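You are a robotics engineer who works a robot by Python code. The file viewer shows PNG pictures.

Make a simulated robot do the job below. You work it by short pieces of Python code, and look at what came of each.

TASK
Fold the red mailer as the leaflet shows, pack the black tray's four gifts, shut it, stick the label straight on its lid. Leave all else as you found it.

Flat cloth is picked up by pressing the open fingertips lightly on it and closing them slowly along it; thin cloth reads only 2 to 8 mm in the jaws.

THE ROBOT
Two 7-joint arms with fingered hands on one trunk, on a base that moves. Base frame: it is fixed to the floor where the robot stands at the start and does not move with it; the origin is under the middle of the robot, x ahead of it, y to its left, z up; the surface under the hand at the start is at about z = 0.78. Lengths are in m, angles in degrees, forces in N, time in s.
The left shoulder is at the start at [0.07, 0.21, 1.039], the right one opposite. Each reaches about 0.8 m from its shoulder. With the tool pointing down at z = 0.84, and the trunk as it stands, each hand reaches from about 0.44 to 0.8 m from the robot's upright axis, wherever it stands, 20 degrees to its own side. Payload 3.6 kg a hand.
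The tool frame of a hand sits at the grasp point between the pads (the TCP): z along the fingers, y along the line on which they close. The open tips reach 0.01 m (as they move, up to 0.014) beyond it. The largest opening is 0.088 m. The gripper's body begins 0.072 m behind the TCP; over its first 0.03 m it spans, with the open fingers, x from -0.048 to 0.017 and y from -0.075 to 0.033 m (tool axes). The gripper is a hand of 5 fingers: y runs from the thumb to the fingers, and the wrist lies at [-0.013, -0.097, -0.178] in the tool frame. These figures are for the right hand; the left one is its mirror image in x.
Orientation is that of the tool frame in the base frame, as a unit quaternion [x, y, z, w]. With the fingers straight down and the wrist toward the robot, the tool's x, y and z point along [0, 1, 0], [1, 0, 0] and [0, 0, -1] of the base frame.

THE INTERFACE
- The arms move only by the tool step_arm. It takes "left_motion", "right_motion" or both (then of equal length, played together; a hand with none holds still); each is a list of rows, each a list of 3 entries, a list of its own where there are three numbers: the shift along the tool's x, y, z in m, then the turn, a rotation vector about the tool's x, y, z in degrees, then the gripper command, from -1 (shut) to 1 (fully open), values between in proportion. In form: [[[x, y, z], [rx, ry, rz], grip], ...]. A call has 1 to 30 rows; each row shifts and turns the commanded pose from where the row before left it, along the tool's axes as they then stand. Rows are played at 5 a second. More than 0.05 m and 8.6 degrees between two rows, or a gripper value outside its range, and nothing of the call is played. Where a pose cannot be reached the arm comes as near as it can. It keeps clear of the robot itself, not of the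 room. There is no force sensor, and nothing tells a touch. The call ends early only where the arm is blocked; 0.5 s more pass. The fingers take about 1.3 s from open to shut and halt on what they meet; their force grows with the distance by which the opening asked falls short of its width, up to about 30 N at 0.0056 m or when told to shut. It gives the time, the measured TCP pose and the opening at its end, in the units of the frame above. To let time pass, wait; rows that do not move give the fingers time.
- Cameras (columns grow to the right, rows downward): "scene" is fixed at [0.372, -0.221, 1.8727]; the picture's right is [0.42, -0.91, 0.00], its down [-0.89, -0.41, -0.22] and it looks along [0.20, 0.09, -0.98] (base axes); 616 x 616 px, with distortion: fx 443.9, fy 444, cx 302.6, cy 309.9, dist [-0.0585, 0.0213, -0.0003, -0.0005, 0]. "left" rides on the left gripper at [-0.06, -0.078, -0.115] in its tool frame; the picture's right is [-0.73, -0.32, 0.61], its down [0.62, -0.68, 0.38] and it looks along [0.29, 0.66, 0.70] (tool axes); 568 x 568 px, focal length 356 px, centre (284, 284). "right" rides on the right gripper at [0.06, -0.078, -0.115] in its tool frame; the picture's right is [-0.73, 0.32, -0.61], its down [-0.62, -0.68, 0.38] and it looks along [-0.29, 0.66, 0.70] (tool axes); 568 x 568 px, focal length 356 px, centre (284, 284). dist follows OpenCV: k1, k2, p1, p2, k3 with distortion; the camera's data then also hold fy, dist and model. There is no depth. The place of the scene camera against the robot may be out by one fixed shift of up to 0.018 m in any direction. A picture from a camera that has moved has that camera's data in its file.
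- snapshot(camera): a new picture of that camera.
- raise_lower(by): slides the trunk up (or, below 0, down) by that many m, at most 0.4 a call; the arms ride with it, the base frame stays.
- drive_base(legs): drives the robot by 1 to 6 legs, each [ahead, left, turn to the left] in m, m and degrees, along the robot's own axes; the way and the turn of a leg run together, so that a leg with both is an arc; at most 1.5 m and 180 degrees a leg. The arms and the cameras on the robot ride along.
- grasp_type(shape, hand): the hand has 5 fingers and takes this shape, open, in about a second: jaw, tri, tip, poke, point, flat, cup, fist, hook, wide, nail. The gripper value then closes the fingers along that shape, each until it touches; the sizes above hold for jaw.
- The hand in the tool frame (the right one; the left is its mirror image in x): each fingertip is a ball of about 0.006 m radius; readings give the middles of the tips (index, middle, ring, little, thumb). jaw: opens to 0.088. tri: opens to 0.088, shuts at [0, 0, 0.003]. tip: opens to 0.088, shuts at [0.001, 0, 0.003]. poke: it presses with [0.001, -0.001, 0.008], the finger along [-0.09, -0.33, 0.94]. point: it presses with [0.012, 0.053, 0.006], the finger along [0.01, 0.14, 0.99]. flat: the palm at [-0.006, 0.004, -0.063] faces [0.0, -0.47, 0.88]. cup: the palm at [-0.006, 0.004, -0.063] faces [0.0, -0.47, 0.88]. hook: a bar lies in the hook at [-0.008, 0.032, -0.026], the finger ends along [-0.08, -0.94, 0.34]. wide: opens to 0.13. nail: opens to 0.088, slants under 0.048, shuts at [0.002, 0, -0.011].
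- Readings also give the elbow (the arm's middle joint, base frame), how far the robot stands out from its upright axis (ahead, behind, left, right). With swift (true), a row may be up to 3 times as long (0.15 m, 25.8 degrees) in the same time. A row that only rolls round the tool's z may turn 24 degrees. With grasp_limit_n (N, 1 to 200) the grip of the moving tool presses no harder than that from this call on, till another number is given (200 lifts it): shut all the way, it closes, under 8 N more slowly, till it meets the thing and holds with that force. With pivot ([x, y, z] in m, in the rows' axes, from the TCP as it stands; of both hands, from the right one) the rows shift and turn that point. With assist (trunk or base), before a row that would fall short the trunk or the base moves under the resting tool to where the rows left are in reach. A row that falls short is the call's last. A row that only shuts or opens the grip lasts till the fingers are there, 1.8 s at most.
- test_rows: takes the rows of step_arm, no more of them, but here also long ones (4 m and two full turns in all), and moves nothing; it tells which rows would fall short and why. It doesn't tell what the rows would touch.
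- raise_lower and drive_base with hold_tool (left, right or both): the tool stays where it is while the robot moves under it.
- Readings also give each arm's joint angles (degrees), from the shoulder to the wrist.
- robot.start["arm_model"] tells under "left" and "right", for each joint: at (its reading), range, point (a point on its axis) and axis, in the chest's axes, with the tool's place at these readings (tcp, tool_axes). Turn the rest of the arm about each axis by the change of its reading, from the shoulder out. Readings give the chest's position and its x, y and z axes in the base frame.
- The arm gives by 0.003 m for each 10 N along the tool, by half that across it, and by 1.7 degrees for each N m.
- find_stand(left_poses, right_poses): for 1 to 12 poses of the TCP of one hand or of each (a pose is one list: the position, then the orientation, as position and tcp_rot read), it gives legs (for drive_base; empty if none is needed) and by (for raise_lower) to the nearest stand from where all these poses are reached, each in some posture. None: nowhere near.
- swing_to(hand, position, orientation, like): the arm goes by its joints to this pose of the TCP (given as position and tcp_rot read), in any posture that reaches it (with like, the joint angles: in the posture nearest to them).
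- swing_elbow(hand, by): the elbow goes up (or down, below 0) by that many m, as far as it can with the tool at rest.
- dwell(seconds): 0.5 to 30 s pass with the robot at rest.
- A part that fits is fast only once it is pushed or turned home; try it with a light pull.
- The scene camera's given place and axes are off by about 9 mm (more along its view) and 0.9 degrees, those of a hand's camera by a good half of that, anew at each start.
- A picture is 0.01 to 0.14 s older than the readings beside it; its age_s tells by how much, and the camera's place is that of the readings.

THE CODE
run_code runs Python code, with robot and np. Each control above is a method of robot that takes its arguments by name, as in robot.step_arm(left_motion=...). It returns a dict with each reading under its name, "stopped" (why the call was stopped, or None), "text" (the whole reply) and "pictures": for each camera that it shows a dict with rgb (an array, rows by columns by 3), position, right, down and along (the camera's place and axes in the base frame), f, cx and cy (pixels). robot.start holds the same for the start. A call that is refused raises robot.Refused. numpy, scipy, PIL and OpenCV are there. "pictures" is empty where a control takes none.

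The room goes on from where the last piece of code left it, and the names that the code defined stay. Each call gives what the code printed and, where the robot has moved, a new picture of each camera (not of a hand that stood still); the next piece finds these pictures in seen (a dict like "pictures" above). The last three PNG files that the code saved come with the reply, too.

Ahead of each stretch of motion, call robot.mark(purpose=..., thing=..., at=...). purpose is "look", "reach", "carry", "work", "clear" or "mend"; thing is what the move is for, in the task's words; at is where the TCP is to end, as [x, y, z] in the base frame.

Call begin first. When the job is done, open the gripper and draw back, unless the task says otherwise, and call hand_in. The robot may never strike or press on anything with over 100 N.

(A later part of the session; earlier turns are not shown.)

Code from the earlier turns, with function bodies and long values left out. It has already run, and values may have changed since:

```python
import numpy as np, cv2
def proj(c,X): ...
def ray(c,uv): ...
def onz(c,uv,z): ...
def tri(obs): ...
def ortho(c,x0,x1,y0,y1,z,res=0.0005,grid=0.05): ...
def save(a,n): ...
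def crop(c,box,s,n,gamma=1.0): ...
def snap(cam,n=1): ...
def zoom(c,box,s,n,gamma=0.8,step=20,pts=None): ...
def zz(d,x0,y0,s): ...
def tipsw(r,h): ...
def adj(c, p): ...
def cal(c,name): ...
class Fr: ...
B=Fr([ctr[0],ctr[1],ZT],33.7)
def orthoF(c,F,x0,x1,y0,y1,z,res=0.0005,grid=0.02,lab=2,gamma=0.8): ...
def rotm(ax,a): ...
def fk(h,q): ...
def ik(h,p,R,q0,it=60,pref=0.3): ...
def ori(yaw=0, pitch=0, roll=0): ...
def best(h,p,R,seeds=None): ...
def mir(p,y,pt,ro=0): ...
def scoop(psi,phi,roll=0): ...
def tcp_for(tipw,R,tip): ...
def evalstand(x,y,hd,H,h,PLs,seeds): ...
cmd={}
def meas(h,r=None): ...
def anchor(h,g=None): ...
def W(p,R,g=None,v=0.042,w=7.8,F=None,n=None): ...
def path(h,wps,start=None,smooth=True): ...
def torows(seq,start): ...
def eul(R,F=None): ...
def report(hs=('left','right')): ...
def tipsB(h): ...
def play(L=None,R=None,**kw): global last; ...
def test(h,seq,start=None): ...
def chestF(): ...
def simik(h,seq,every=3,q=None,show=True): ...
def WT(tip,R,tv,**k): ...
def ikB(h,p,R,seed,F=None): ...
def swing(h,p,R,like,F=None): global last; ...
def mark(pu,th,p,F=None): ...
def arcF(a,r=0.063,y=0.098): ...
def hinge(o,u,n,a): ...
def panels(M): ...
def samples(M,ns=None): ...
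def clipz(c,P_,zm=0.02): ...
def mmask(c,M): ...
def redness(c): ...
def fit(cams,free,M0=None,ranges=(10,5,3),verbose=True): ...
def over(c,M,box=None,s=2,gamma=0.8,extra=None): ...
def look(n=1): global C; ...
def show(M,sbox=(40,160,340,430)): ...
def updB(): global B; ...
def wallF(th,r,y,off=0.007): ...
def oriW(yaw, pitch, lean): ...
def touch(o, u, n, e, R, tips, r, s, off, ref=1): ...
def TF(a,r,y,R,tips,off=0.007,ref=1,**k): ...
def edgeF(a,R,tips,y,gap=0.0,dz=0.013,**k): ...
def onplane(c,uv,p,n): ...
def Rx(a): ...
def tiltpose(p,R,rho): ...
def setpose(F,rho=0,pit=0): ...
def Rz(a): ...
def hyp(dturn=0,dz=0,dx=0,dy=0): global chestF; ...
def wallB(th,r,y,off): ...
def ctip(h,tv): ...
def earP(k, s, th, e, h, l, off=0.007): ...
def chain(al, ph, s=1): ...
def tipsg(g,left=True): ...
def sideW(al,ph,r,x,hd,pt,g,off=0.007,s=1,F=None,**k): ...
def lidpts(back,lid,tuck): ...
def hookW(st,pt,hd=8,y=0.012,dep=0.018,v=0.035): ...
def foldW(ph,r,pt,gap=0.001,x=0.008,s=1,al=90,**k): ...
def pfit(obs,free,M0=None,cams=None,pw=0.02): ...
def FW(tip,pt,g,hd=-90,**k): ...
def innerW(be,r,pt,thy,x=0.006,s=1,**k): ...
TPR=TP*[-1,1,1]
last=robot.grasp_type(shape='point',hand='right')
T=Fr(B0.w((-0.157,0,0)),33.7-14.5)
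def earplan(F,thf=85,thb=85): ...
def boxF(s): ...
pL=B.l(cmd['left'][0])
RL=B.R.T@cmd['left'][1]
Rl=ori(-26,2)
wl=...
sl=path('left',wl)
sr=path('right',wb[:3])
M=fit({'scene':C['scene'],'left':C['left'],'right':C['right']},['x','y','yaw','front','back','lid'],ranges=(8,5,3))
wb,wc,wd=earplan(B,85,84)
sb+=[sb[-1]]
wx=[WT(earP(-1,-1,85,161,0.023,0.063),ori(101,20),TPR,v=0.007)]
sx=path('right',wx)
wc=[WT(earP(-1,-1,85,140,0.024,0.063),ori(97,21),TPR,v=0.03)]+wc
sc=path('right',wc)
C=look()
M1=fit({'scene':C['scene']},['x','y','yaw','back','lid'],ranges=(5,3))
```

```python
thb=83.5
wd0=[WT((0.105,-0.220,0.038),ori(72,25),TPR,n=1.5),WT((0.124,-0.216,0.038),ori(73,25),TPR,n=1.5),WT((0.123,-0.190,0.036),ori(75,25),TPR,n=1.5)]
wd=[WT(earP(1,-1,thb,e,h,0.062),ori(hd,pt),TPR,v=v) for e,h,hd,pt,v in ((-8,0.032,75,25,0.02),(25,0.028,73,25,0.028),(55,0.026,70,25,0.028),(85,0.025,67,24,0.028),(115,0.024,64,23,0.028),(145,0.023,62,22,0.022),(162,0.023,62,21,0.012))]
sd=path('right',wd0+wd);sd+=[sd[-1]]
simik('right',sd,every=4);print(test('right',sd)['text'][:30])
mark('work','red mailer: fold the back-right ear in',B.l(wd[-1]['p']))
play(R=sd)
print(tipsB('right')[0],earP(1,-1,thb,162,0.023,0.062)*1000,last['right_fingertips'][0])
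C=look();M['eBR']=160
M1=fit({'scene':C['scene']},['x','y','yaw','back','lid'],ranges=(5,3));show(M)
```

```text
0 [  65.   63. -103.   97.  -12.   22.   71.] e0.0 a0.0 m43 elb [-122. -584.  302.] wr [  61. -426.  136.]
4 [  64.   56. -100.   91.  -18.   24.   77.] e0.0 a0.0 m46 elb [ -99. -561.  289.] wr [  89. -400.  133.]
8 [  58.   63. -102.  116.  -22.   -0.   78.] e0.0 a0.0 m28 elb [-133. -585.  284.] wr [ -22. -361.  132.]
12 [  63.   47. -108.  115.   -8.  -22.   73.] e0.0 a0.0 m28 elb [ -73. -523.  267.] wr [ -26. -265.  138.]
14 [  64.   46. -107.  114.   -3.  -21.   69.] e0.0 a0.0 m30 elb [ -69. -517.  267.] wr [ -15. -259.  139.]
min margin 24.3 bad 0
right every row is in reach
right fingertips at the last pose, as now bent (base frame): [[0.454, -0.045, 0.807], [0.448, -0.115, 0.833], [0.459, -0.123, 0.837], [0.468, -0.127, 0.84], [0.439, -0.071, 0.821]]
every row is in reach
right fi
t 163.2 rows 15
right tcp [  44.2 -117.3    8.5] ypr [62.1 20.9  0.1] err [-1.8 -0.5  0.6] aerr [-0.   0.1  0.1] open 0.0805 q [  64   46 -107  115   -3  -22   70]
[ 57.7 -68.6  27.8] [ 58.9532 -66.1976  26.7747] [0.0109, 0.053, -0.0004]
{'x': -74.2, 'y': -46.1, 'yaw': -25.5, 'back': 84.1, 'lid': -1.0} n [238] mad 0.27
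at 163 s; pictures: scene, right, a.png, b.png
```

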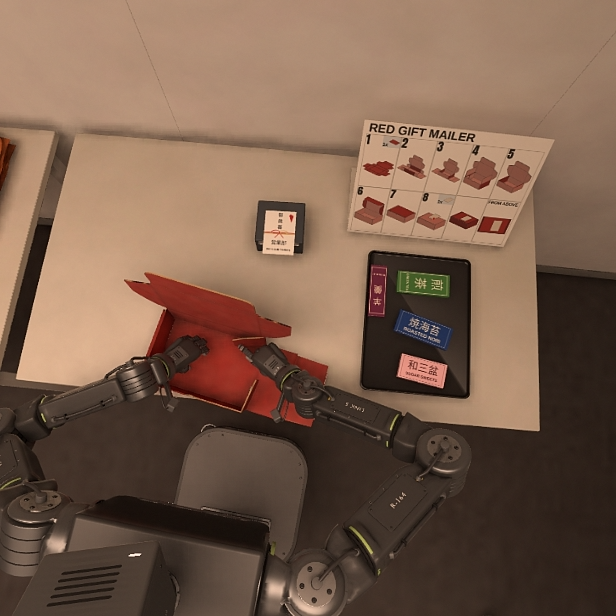

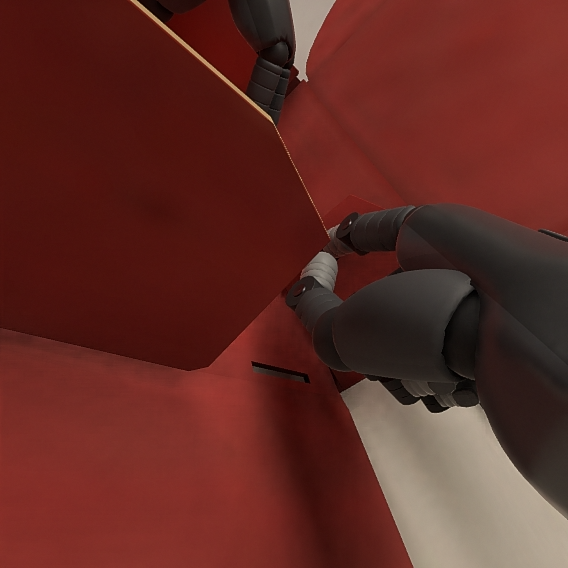

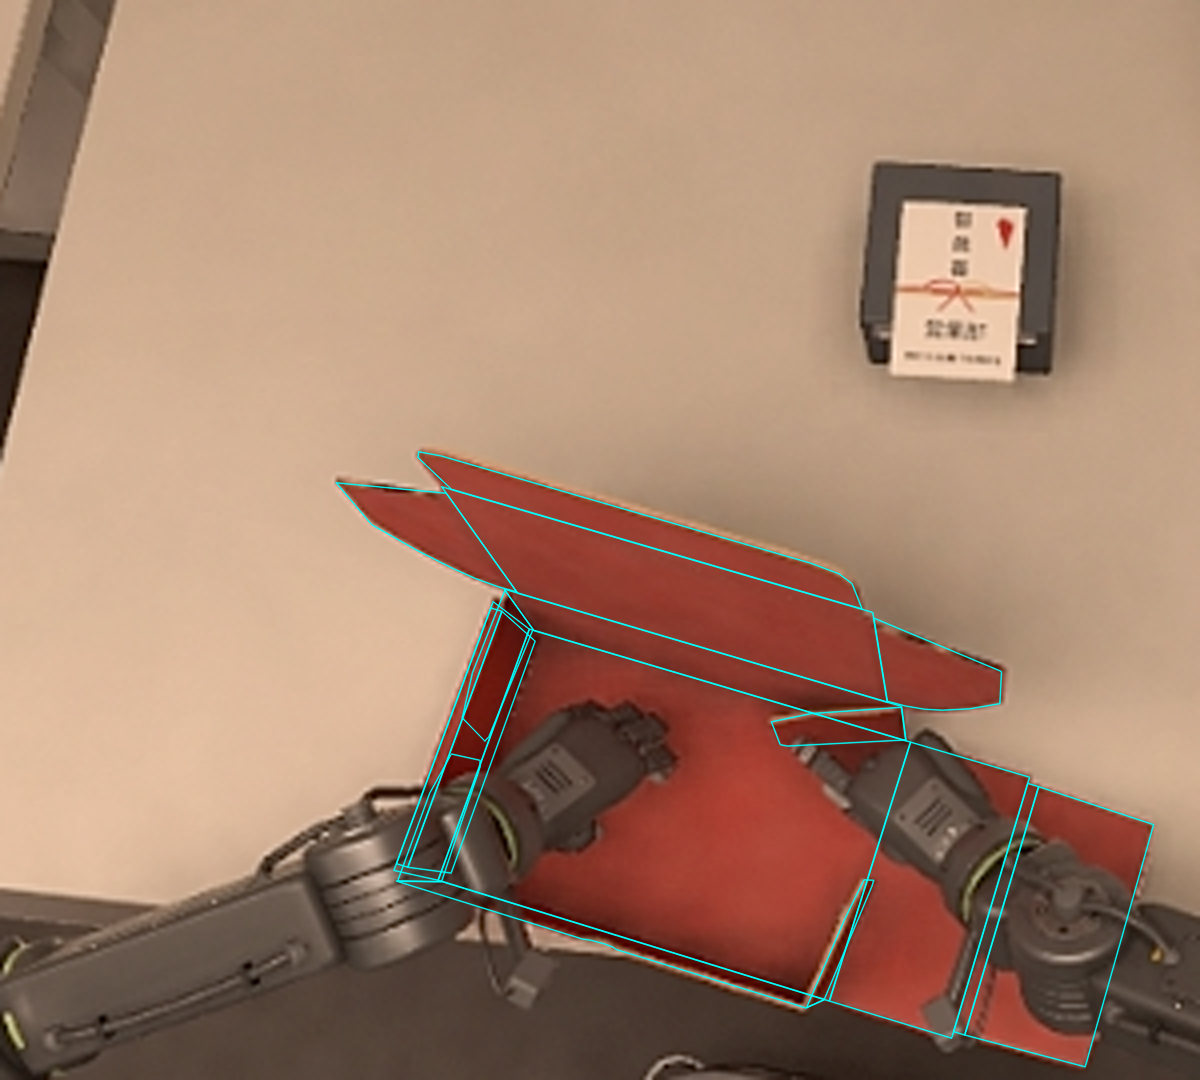

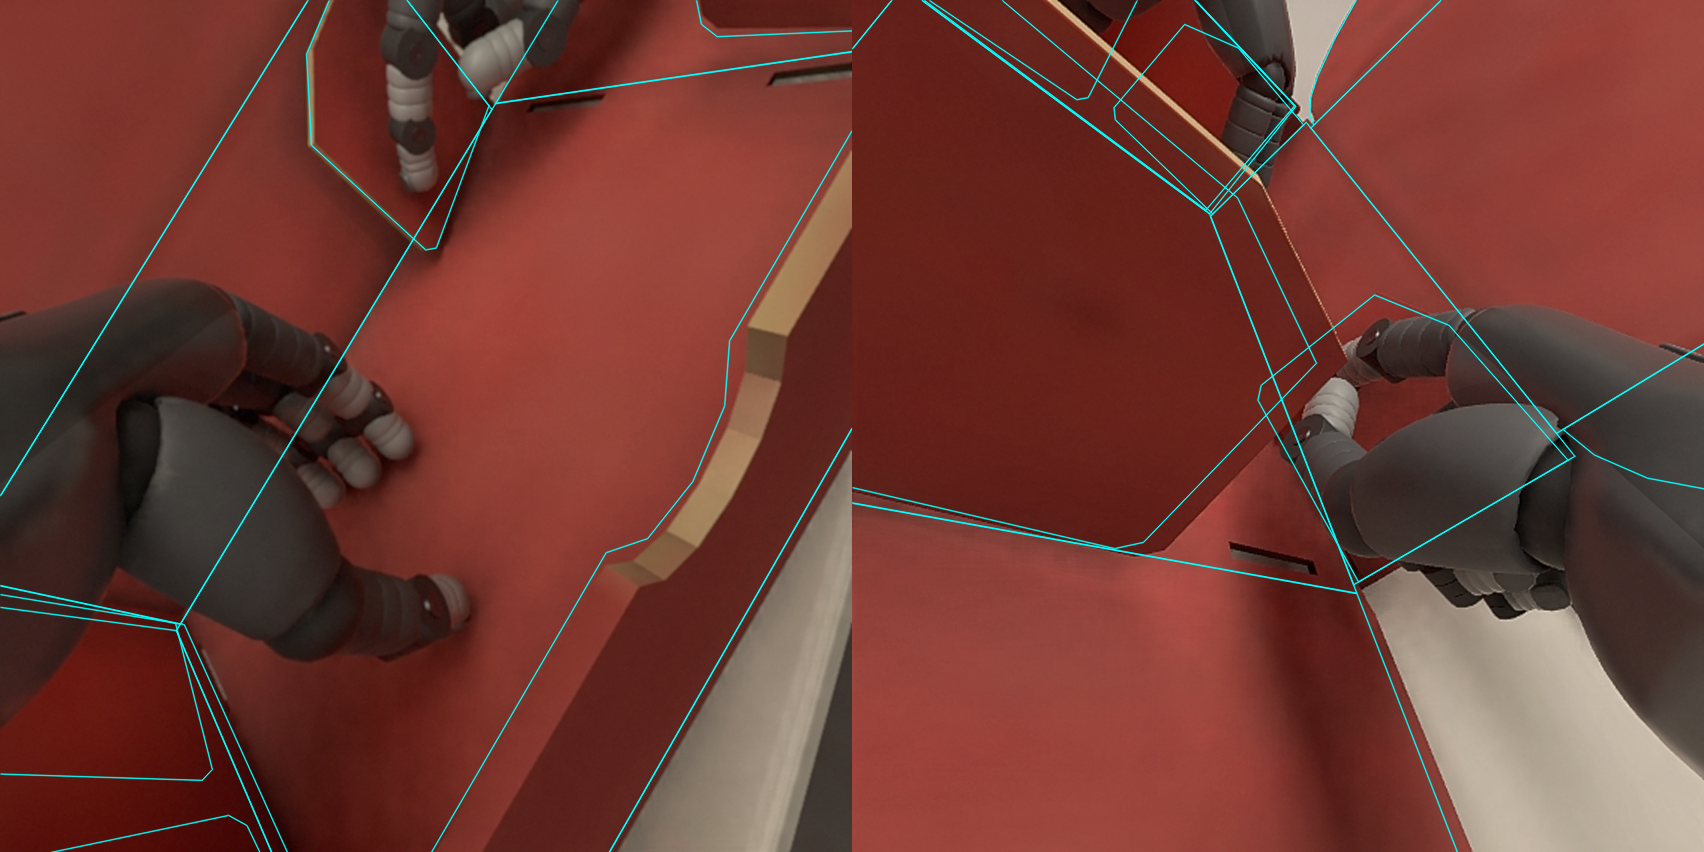

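```python
def edgex(y):
    a=B.l(T.w((0,-0.5,0)));b=B.l(T.w((0,0.0,0)));return a[0]+(y-a[1])*(b[0]-a[0])/(b[1]-a[1])
print([round(edgex(y)*1000,1) for y in (-0.126,-0.25,-0.265,-0.279,-0.30,-0.35,-0.42)])
tmr=tipsg(0.7,False)[1]
wo=[WT(earP(1,-1,thb,e,0.025,l),ori(hd,pt),TPR,v=0.035) for e,l,hd,pt in ((140,0.062,69,22),(115,0.062,77,23),(92,0.062,78,24),(72,0.066,76,26))]
wo+=[WT((-0.025,-0.21,0.055),ori(62,33),TPR),WT((-0.115,-0.275,0.045),ori(40,47),TPR)]
so=path('right',wo)
xe=edgex(-0.262)-0.012
wp=[WT((-0.092,-0.268,-0.024),ori(26,58),tmr,g=0.7,v=0.03),WT((xe,-0.262,-0.026),ori(26,58),tmr,v=0.018),WT((xe,-0.262,0.002),ori(28,58),tmr,v=0.014)]
wp+=[sideW(*a,s=-1,v=0.022) for a in ((24,17,0.053,-0.05,-48,55,0.7,0.011),(42,18,0.056,-0.038,-66,53,0.7,0.007),(62,20,0.058,-0.018,-80,51,0.7,0.007),(84,22,0.060,0.002,-88,48,0.7,0.007))]
sp=path('right',wp,start=so[-1])
for p,R,g in sp: print(round(g,2),(np.array([B.l(p+R@t) for t in tipsg(g,False)[[1,2,4]]])*1000).round().tolist())
simik('right',so+sp,every=3);print(len(so),len(sp));print(test('right',so+sp)['text'][:300])
```

```text
[np.float64(-68.3), np.float64(-44.5), np.float64(-41.7), np.float64(-39.0), np.float64(-35.0), np.float64(-25.4), np.float64(-11.9)]
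0.88 [[-99.0, -279.0, 5.0], [-93.0, -292.0, 7.0], [-154.0, -306.0, -68.0]]
0.77 [[-95.0, -270.0, -19.0], [-90.0, -284.0, -17.0], [-145.0, -288.0, -92.0]]
0.7 [[-86.0, -265.0, -25.0], [-82.0, -279.0, -23.0], [-132.0, -278.0, -98.0]]
0.7 [[-62.0, -262.0, -26.0], [-59.0, -276.0, -24.0], [-109.0, -275.0, -99.0]]
0.7 [[-54.0, -262.0, -25.0], [-50.0, -276.0, -23.0], [-101.0, -275.0, -98.0]]
0.7 [[-54.0, -262.0, -11.0], [-50.0, -276.0, -9.0], [-101.0, -276.0, -84.0]]
0.7 [[-54.0, -261.0, 7.0], [-49.0, -274.0, 9.0], [-100.0, -277.0, -65.0]]
0.7 [[-53.0, -257.0, 29.0], [-46.0, -270.0, 30.0], [-97.0, -281.0, -43.0]]
0.7 [[-51.0, -254.0, 51.0], [-42.0, -266.0, 53.0], [-93.0, -284.0, -19.0]]
0.7 [[-48.0, -248.0, 71.0], [-38.0, -259.0, 73.0], [-86.0, -285.0, 2.0]]
0.7 [[-42.0, -235.0, 90.0], [-31.0, -244.0, 92.0], [-76.0, -277.0, 21.0]]
0.7 [[-36.0, -220.0, 106.0], [-24.0, -228.0, 108.0], [-64.0, -267.0, 38.0]]
0.7 [[-28.0, -204.0, 119.0], [-15.0, -210.0, 121.0], [-52.0, -254.0, 52.0]]
0.7 [[-20.0, -185.0, 130.0], [-7.0, -190.0, 132.0], [-40.0, -238.0, 63.0]]
0.7 [[-12.0, -166.0, 137.0], [1.0, -171.0, 139.0], [-29.0, -222.0, 71.0]]
0.7 [[-5.0, -146.0, 142.0], [9.0, -149.0, 144.0], [-19.0, -203.0, 77.0]]
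0.7 [[2.0, -124.0, 144.0], [16.0, -126.0, 146.0], [-9.0, -183.0, 81.0]]
0 [  66.   49. -109.  114.   -2.  -11.   65.] e0.0 a0.0 m30 elb [ -76. -532.  280.] wr [ -10. -283.  140.]
3 [ 52.  66. -97. 114.  -2.   8.  53.] e0.0 a0.0 m29 elb [-152. -594.  283.] wr [ -25. -383.  124.]
6 [-48.  62. -10. 128.  18.  14.  11.] e0.0 a0.0 m16 elb [-355. -616.  258.] wr [-183. -439.  101.]
9 [-54.  35. -12. 113.  12.  36.  -1.] e0.0 a0.0 m11 elb [-466. -530.  206.] wr [-288. -413.    6.]
12 [-43.  22. -15. 100.  10.  42.  -3.] e0.0 a0.0 m23 elb [-457. -466.  148.] wr [-266. -366.  -49.]
15 [-44.  29. -15. 109.  14.  36.  -3.] e0.0 a0.0 m21 elb [-449. -499.  163.] wr [-249. -379.  -14.]
18 [-40.  57. -18. 120.  16.  31.  11.] e0.0 a0.0 m23 elb [-359. -600.  226.] wr [-182. -433.   63.]
21 [ -8.  71. -38. 122.   3.  30.  38.] e0.0 a0.0 m21 elb [-259. -620.  257.] wr [ -90. -424.  120.]
24 [ 24.  65. -59. 119. -19.  29.  68.] e0.0 a0.0 m25 elb [-191. -595.  243.] wr [ -21. -374.  154.]
25 [ 32.  61. -64. 116. -24.  29.  74.] e0.0 a0.0 m27 elb [-167. -581.  238.] wr [  -2. -352.  161.]
min margin 3.2 bad 0
9 17
right every row is in reach
right fingertips at the last pose, as now bent (base frame): [[0.384, -0.103, 0.935], [0.413, -0.175, 0.924], [0.426, -0.178, 0.926], [0.436, -0.179, 0.928], [0.385, -0.138, 0.931]]
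every row is in reach
right fingertips at the last pose, as now bent (base frame): [[0.384, -0.103, 0.935], [0.413, -0.175, 0.924], [0.426, -0.178, 0.926], [0.436, -0.179, 0.928], [0.385, -0.138, 0.931]]
at 163 s; pictures: scene
```

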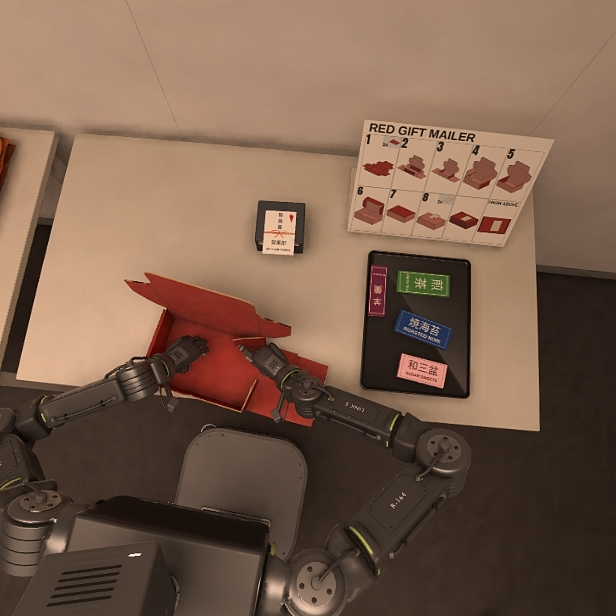

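```python
mark('reach','red mailer: corner of the right side wall',B.l(wo[-1]['p']))
play(R=so)
last=robot.grasp_type(shape='jaw',hand='right');cmd['right'][2]=1.0
report(['right'])
C=look();M['eBR']=84
M1=fit({'scene':C['scene']},['x','y','yaw','back','lid'],ranges=(5,3));show(M)
E=[T.w((0,y,-0.0005)) for y in np.arange(-0.6,0.1,0.02)]
save(over(C['right'],M,None,2,extra=E),'b.png')
```

```text
t 166.8 rows 9
right tcp [-136.4 -310.7    7.7] ypr [40.2 46.6 -0.1] err [-0.7 -2.3  1.9] aerr [-0.3  0.2  0.2] open 0.0805 q [-63  53 -10 123  32  34 -12]
right tcp [-136.2 -310.7    7.7] ypr [40.2 46.6 -0.1] err [-0.5 -2.3  1.9] aerr [-0.3  0.2  0.2] open 0.0784 q [-63  53 -10 123  32  34 -12]
{'x': -74.3, 'y': -45.8, 'yaw': -25.5, 'back': 83.9, 'lid': -0.7} n [282] mad 0.34
at 170 s; pictures: scene, right, a.png, b.png
```

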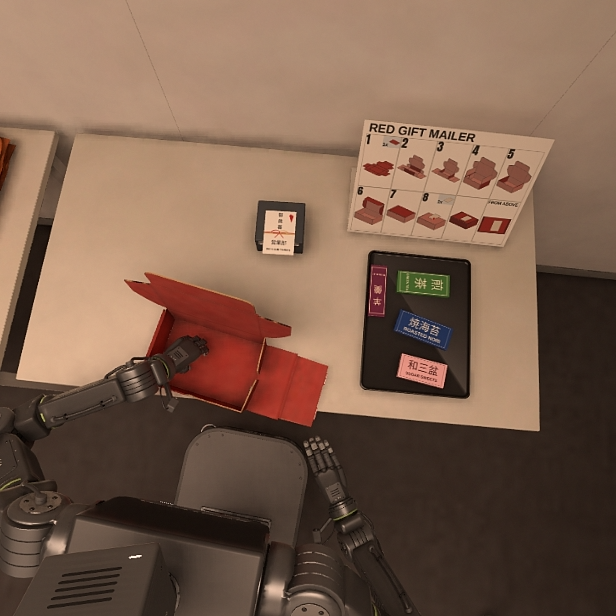

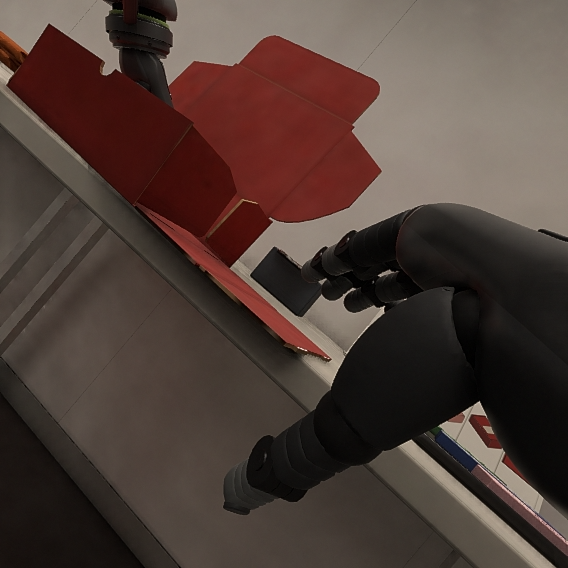

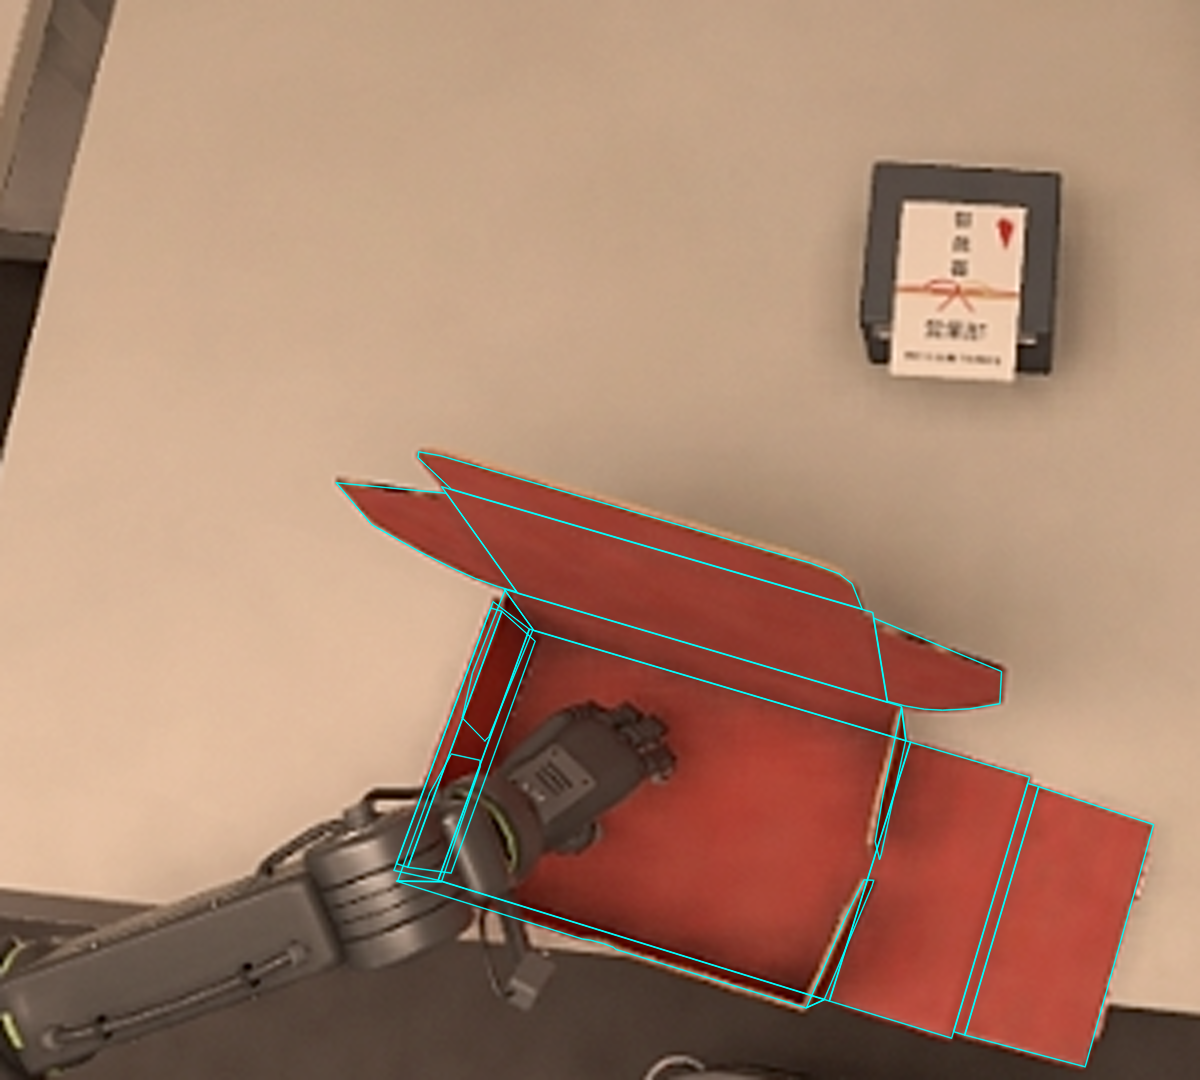

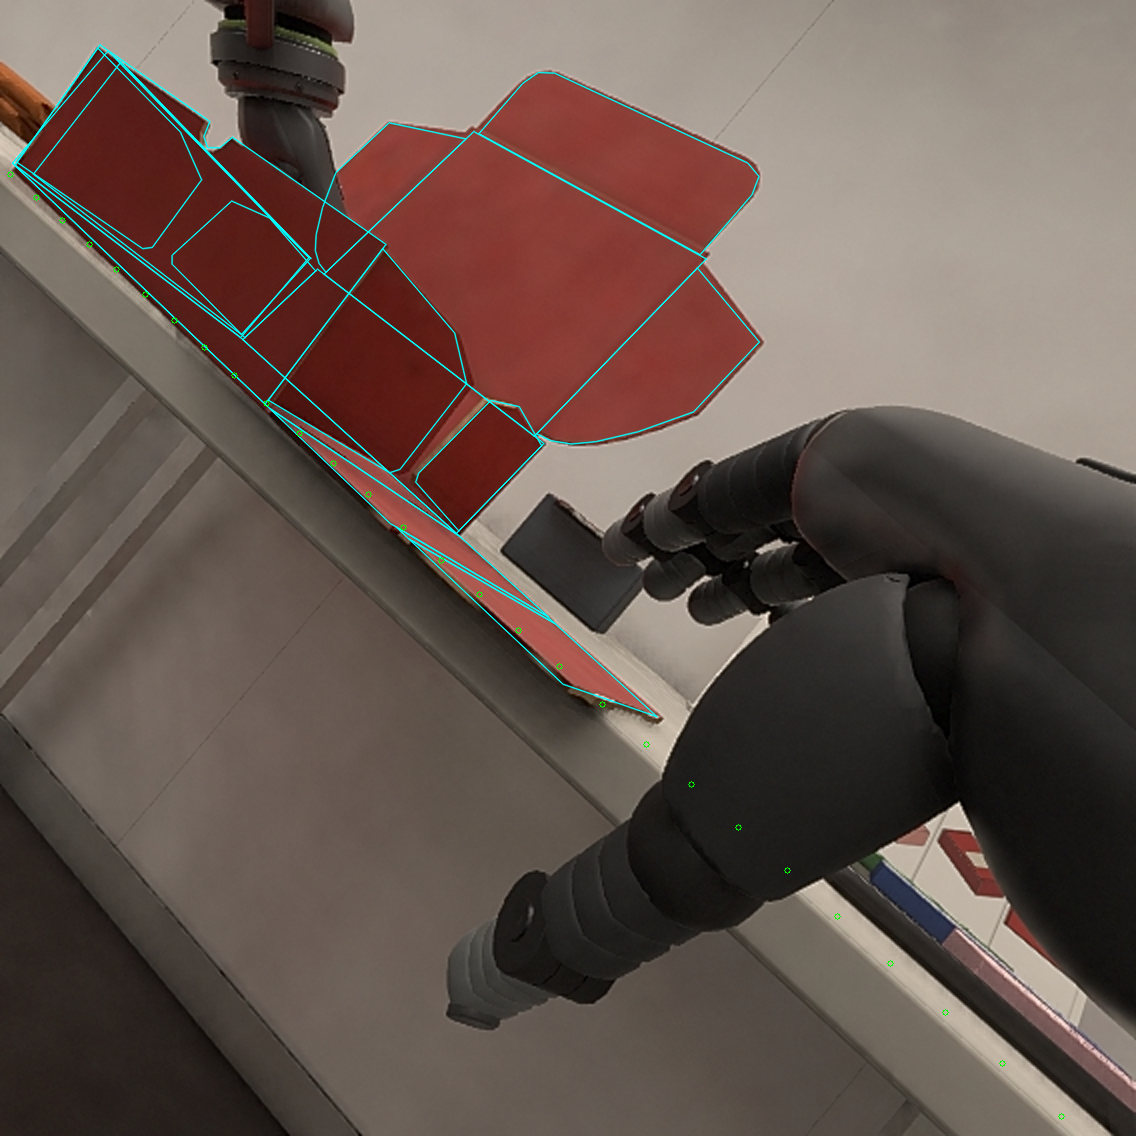

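```python
xe=edgex(-0.262)-0.015
wp=[WT((-0.094,-0.268,-0.024),ori(28,57),tmr,g=0.7,v=0.03),WT((xe,-0.262,-0.026),ori(28,57),tmr,v=0.018),WT((xe,-0.262,0.002),ori(29,57),tmr,v=0.014)]
wp+=[sideW(*a,s=-1,v=0.022) for a in ((24,17,0.053,-0.052,-48,55,0.7,0.011),(42,18,0.056,-0.038,-66,53,0.7,0.007),(62,20,0.058,-0.018,-80,51,0.7,0.007),(85,22,0.060,0.004,-88,48,0.7,0.007))]
sp=path('right',wp)
r=test('right',sp);print(r['text'][:40])
if 'every row' in r['text']:
    mark('work','red mailer: raise the right side wall',B.l(wp[-1]['p']))
    play(R=sp)
    print(tipsB('right'))
    C=look();M.update(sR=86,iR=22,eFR=90,eBR=90)
    M=fit({'scene':C['scene'],'right':C['right']},['x','y','yaw','sR','iR','front','back','lid'],ranges=(8,5,3));show(M)
```

```text
right every row is in reach
right fingertips at the last pose, as now bent (base frame): [[0.393, -0.1, 0.932], [0.408, -0.097, 0.932], [0.421, -0.098, 0.934], [0.435, -0.109, 0.943], [0.405, -0.167, 0.858]]
every row is in reach
right fingertips a
t 177.1 rows 18
right tcp [  -8.7 -151.9  114.4] ypr [88.2 48.  -0. ] err [-2.6  0.2  0.6] aerr [-0.  -0.   0.2] open 0.0745 q [ 34  61 -67 117 -22  28  73]
[[ -11.7 -120.4  145.4]
 [   2.7 -119.7  143.9]
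 [  15.1 -122.7  146.7]
 [  27.5 -134.2  154.1]
 [  -9.4 -179.7   79.6]]
{'x': -76.1, 'y': -48.4, 'yaw': -25.1, 'sR': 84.6, 'iR': 17.8, 'front': 86.3, 'back': 82.6, 'lid': 1.0} n [335, 132] mad 0.68
at 177 s; pictures: scene, right, a.png, b.png
```

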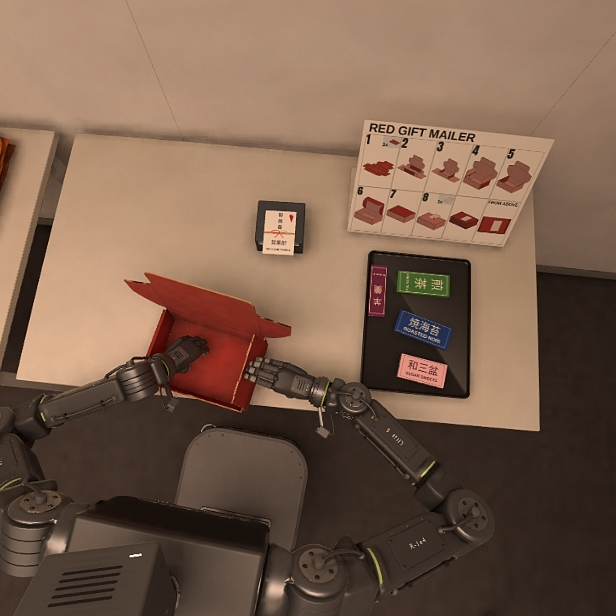

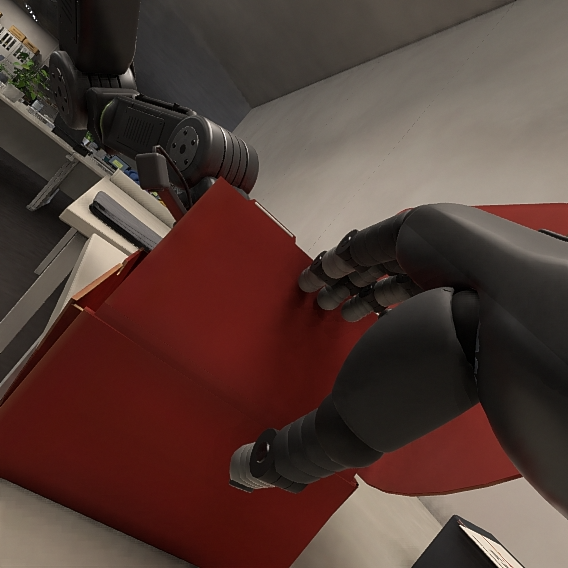

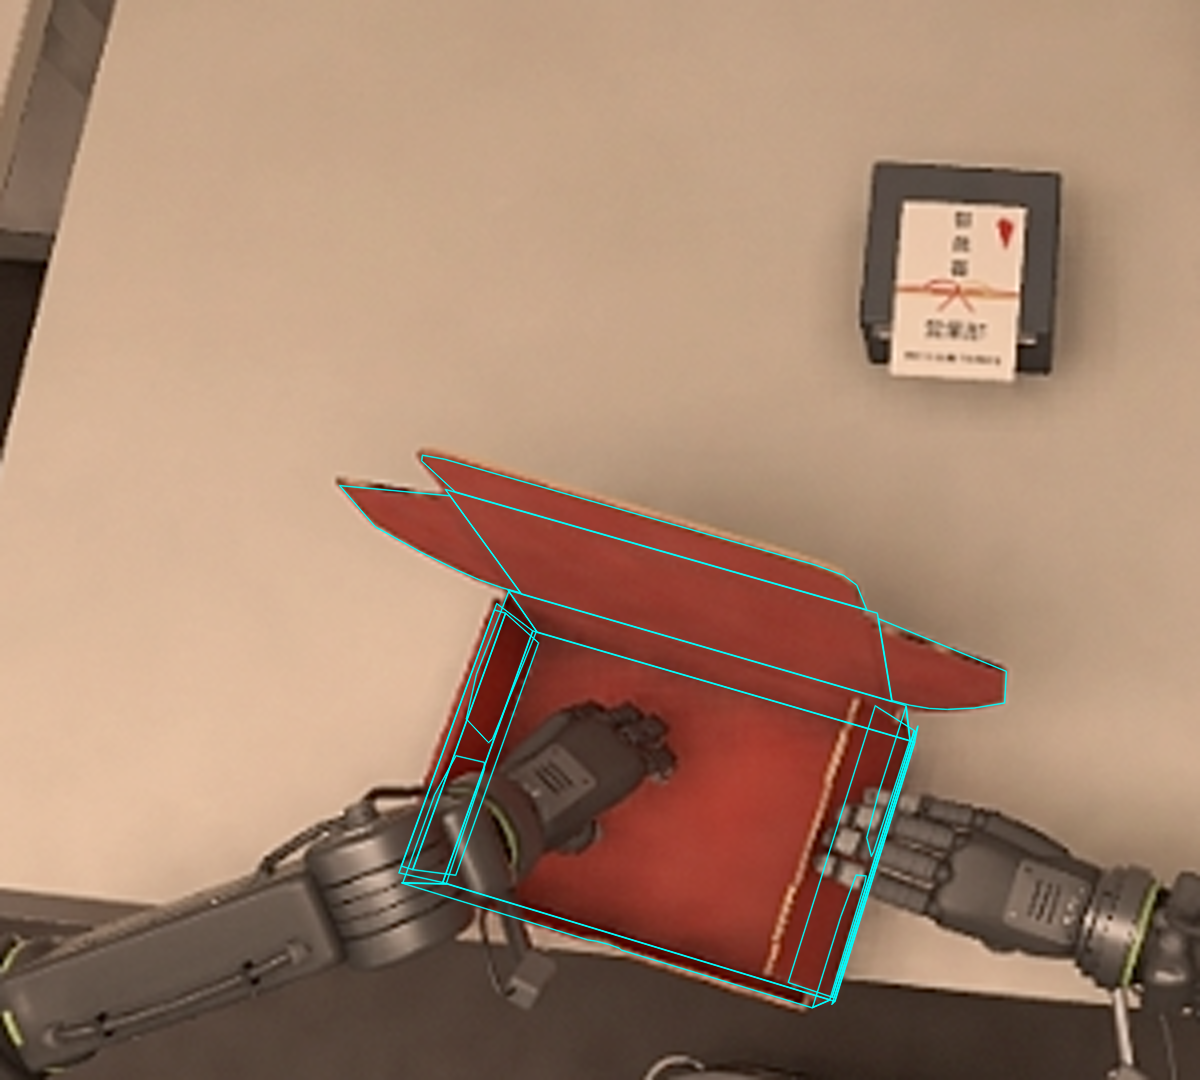

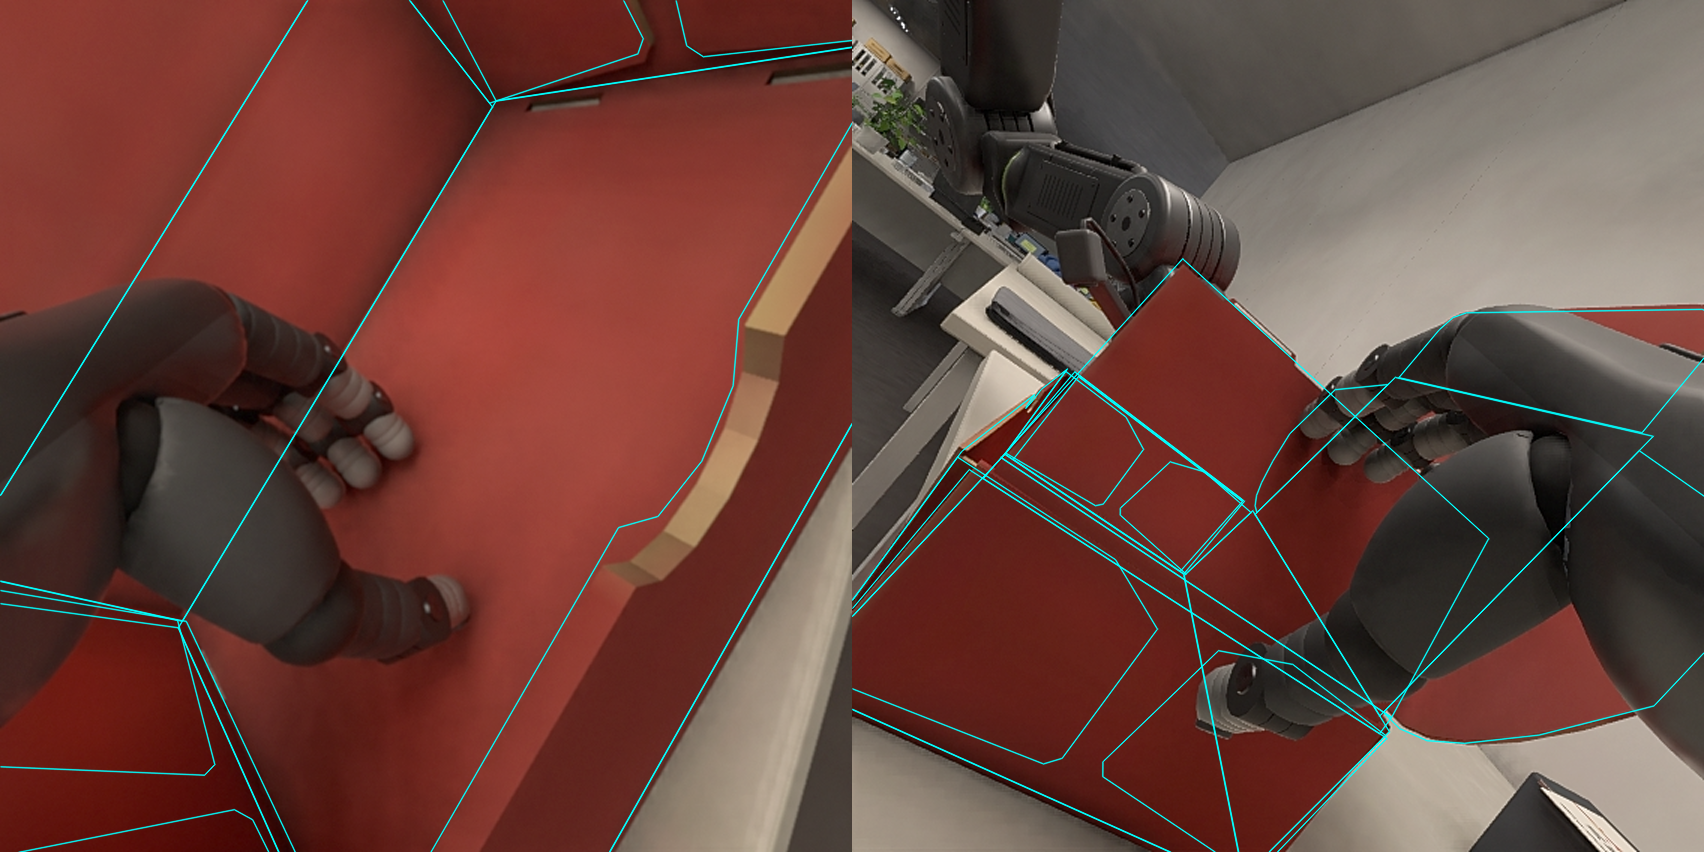

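```python
M.update(x=-74.6,y=-46.2,yaw=-25.4);updB()
def c2W(ps,R_,pt,g,x=0.006,s=-1):
    a=np.radians(ps);tip=np.array([x,s*(0.125+R_*np.cos(a)+0.007*np.sin(a)),0.078+R_*np.sin(a)-0.007*np.cos(a)])
    return WT(tip,ori(-90*s,pt),tipsg(g,s>0)[1],g=g)
ws=[c2W(116,0.065,45,0.7),c2W(127,0.064,42,0.7),c2W(139,0.063,38,0.7),c2W(150,0.062,35,0.6),c2W(161,0.061,31,0.49),c2W(172,0.060,27,0.385),c2W(186,0.057,22,0.285),innerW(22,0.05,16,0.1325,s=-1)]
sr=[(w['p'],w['R'],w['g']) for w in ws]
for p,R,g in sr: print(round(g,2),(np.array([B.l(p+R@t) for t in tipsg(g,False)[[1,4]]])*1000).round().tolist())
simik('right',sr,every=3);r=test('right',sr);print(r['text'][:30])
mark('work','red mailer: fold the right inner wall over the ears',B.l(ws[-1]['p']))
play(R=sr)
print(tipsB('right'))
C=look();M.update(sR=90,iR=112)
M1=fit({'scene':C['scene']},['x','y','yaw','back','lid'],ranges=(5,3));show(M)
```

```text
0.7 [[6.0, -103.0, 139.0], [-3.0, -165.0, 79.0]]
0.7 [[6.0, -92.0, 133.0], [-3.0, -158.0, 76.0]]
0.7 [[6.0, -82.0, 125.0], [-3.0, -152.0, 72.0]]
0.6 [[6.0, -75.0, 115.0], [-3.0, -143.0, 69.0]]
0.49 [[6.0, -70.0, 104.0], [-3.0, -137.0, 66.0]]
0.39 [[6.0, -67.0, 93.0], [-3.0, -132.0, 61.0]]
0.28 [[6.0, -68.0, 79.0], [-3.0, -132.0, 54.0]]
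0.18 [[6.0, -70.0, 66.0], [-3.0, -132.0, 49.0]]
0 [ 41.  58. -73. 115. -28.  27.  80.] e0.0 a0.0 m28 elb [-140. -570.  243.] wr [  10. -330.  168.]
3 [ 59.  54. -92. 117. -42.  17.  99.] e0.0 a0.0 m27 elb [ -96. -550.  272.] wr [  10. -292.  184.]
6 [  86.   43. -122.  117.  -53.    5.  121.] e0.0 a0.0 m25 elb [ -37. -505.  346.] wr [  10. -257.  198.]
7 [  96.   35. -133.  117.  -51.   -1.  126.] e0.0 a0.0 m13 elb [ -16. -471.  387.] wr [  10. -244.  204.]
min margin 13.7 bad 0
right every row is in reach
right fingertips at the last pose, as now bent (base frame): [[0.387, -0.041, 0.852], [0.401, -0.039, 0.851], [0.414, -0.038, 0.854], [0.428, -0.042, 0.866], [0.404, -0.125, 0.828]]
every row is in reach
right fi
t 179.3 rows 8
right tcp [  -6.1 -101.3   73.7] ypr [89.9 17.9 -0.8] err [-3.1  0.3 13.9] aerr [ 1.9 -0.8 -0.1] open 0.0517 q [  96   38 -132  119  -47    0  121]
[[ -10.8  -68.5   81.5]
 [   2.8  -71.1   84.4]
 [  16.2  -70.8   84. ]
 [  29.8  -72.2   94.4]
 [  -5.8 -131.6   61.8]]
{'x': -72.3, 'y': -38.4, 'yaw': -24.5, 'back': 84.3, 'lid': -0.8} n [278] mad 0.41
at 179 s; pictures: scene, right, a.png, b.png
```

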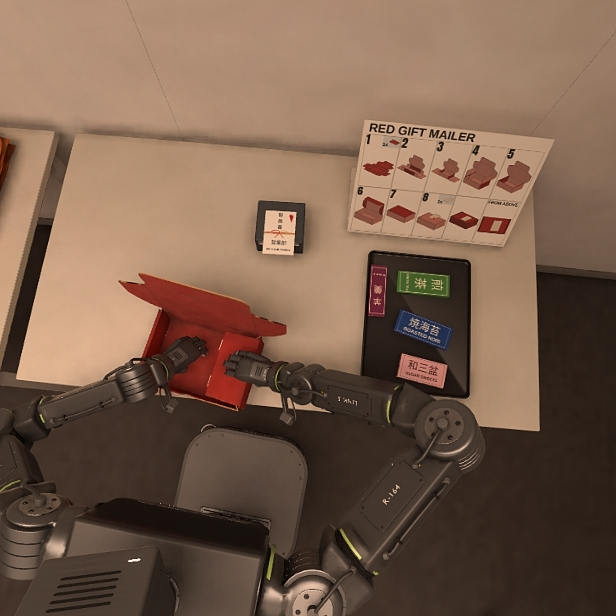

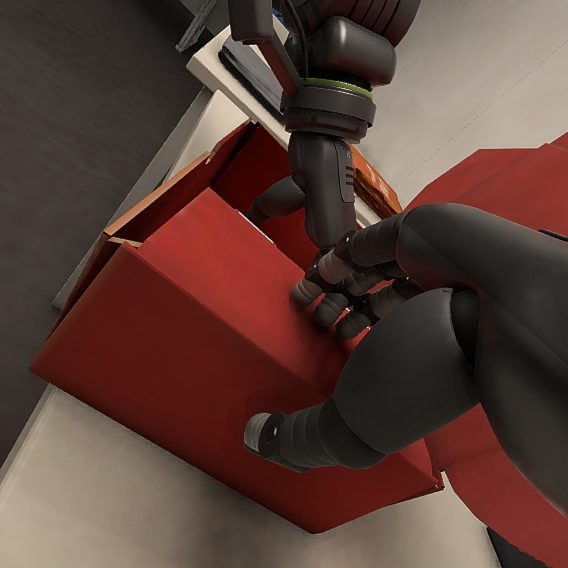

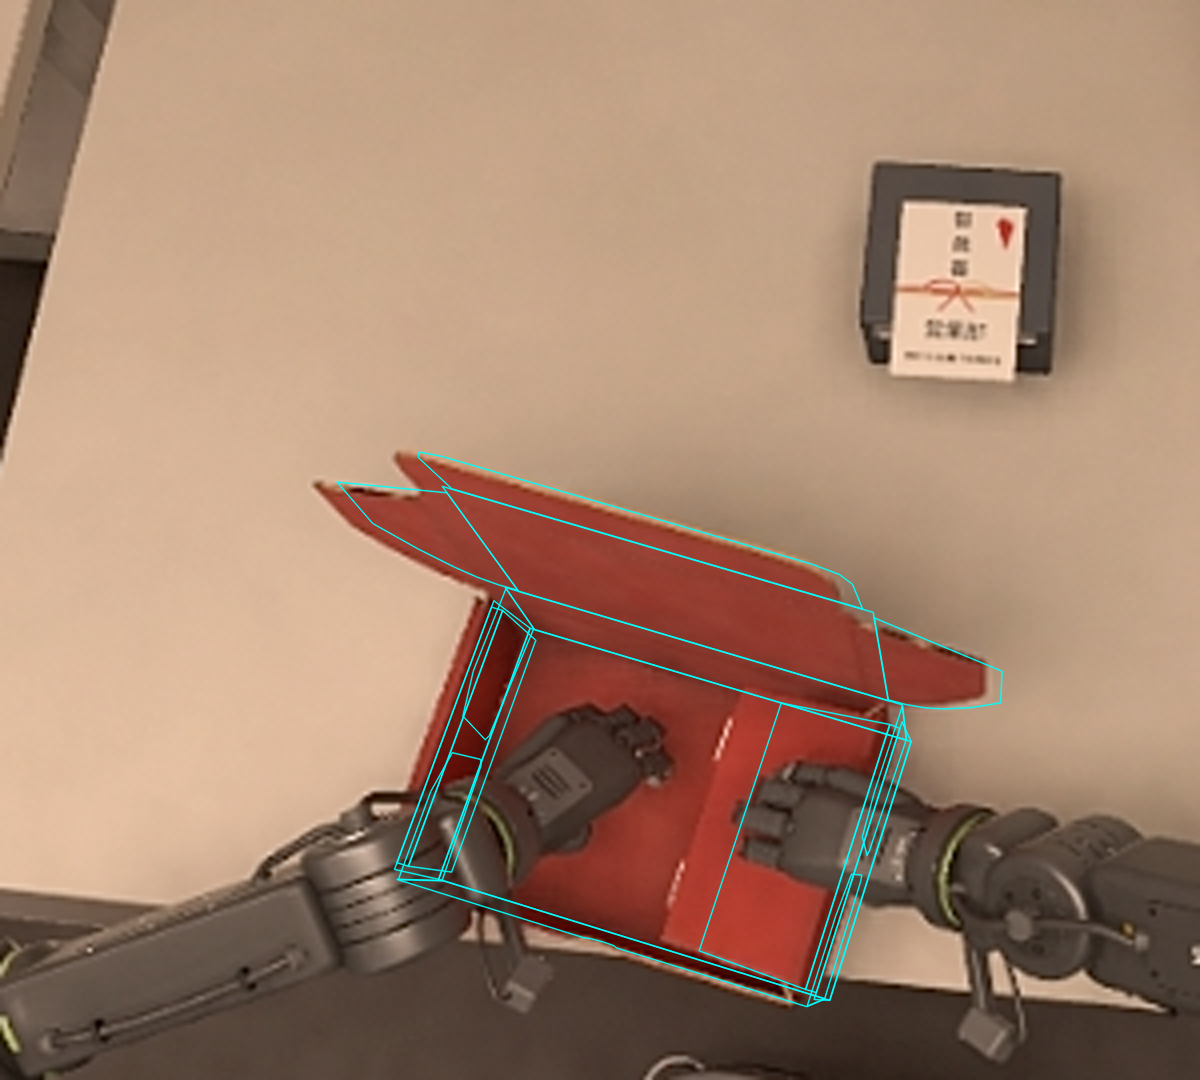

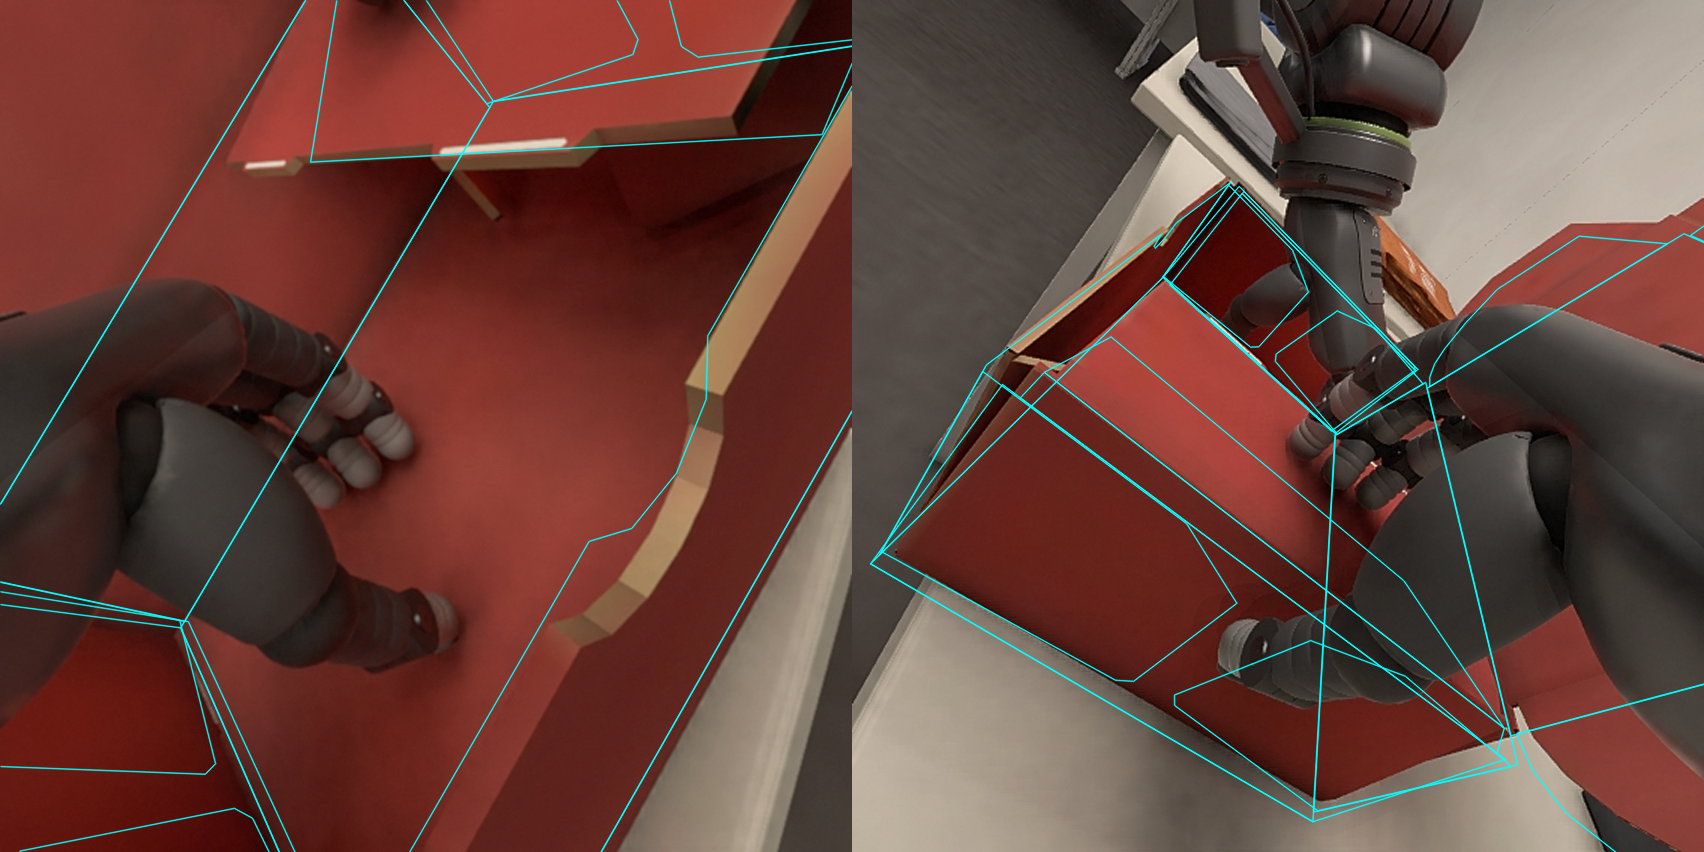

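```python
M.update(x=M1['x'],y=M1['y'],yaw=M1['yaw'],sR=95,iR=85,eFR=120,eBR=125)
obs=[('right','sR',1,(126,244)),('right','sR',0,(29,369)),('right','sR',2,(443,487)),('right','sR',3,(316,533)),('right','front',1,(104,231)),('left','eBR',2,(333,146)),('left','eFR',2,(430,155))]
Mf=pfit(obs,['sR','front','eFR','eBR'],pw=0.005)
Mf=pfit(obs[:5],['x','y','z','sR','front'],pw=0.01)
updB();print(tipsB('right'),B.l(cmd['right'][0]))
save(np.hstack([over(C['right'],None,(80,200,180,300),8,0.6),over(C['right'],None,(380,440,480,540),8,0.6)]),'a.png')
```

```text
{'sR': 90.5, 'front': 86.0, 'eFR': 132.7, 'eBR': 131.1}
[('sR', 1, [-3.9, 0.7]), ('sR', 0, [-1.1, -1.9]), ('sR', 2, [-4.4, -1.5]), ('sR', 3, [-2.6, -1.8]), ('front', 1, [-0.6, 1.0]), ('eBR', 2, [-1.0, -1.5]), ('eFR', 2, [-1.0, 0.3])]
{'x': -71.5, 'y': -42.4, 'z': 4.3, 'sR': 91.7, 'front': 84.7}
[('sR', 1, [-0.2, 0.3]), ('sR', 0, [0.1, -0.4]), ('sR', 2, [-0.1, -0.3]), ('sR', 3, [0.3, 0.5]), ('front', 1, [0.0, -0.0])]
[[ -10.7  -76.4   81.5]
 [   2.8  -79.2   84.4]
 [  16.2  -79.1   84. ]
 [  29.8  -80.7   94.4]
 [  -6.7 -139.6   61.8]] [-0.0035 -0.1097  0.0598]
at 179 s; pictures: a.png
```

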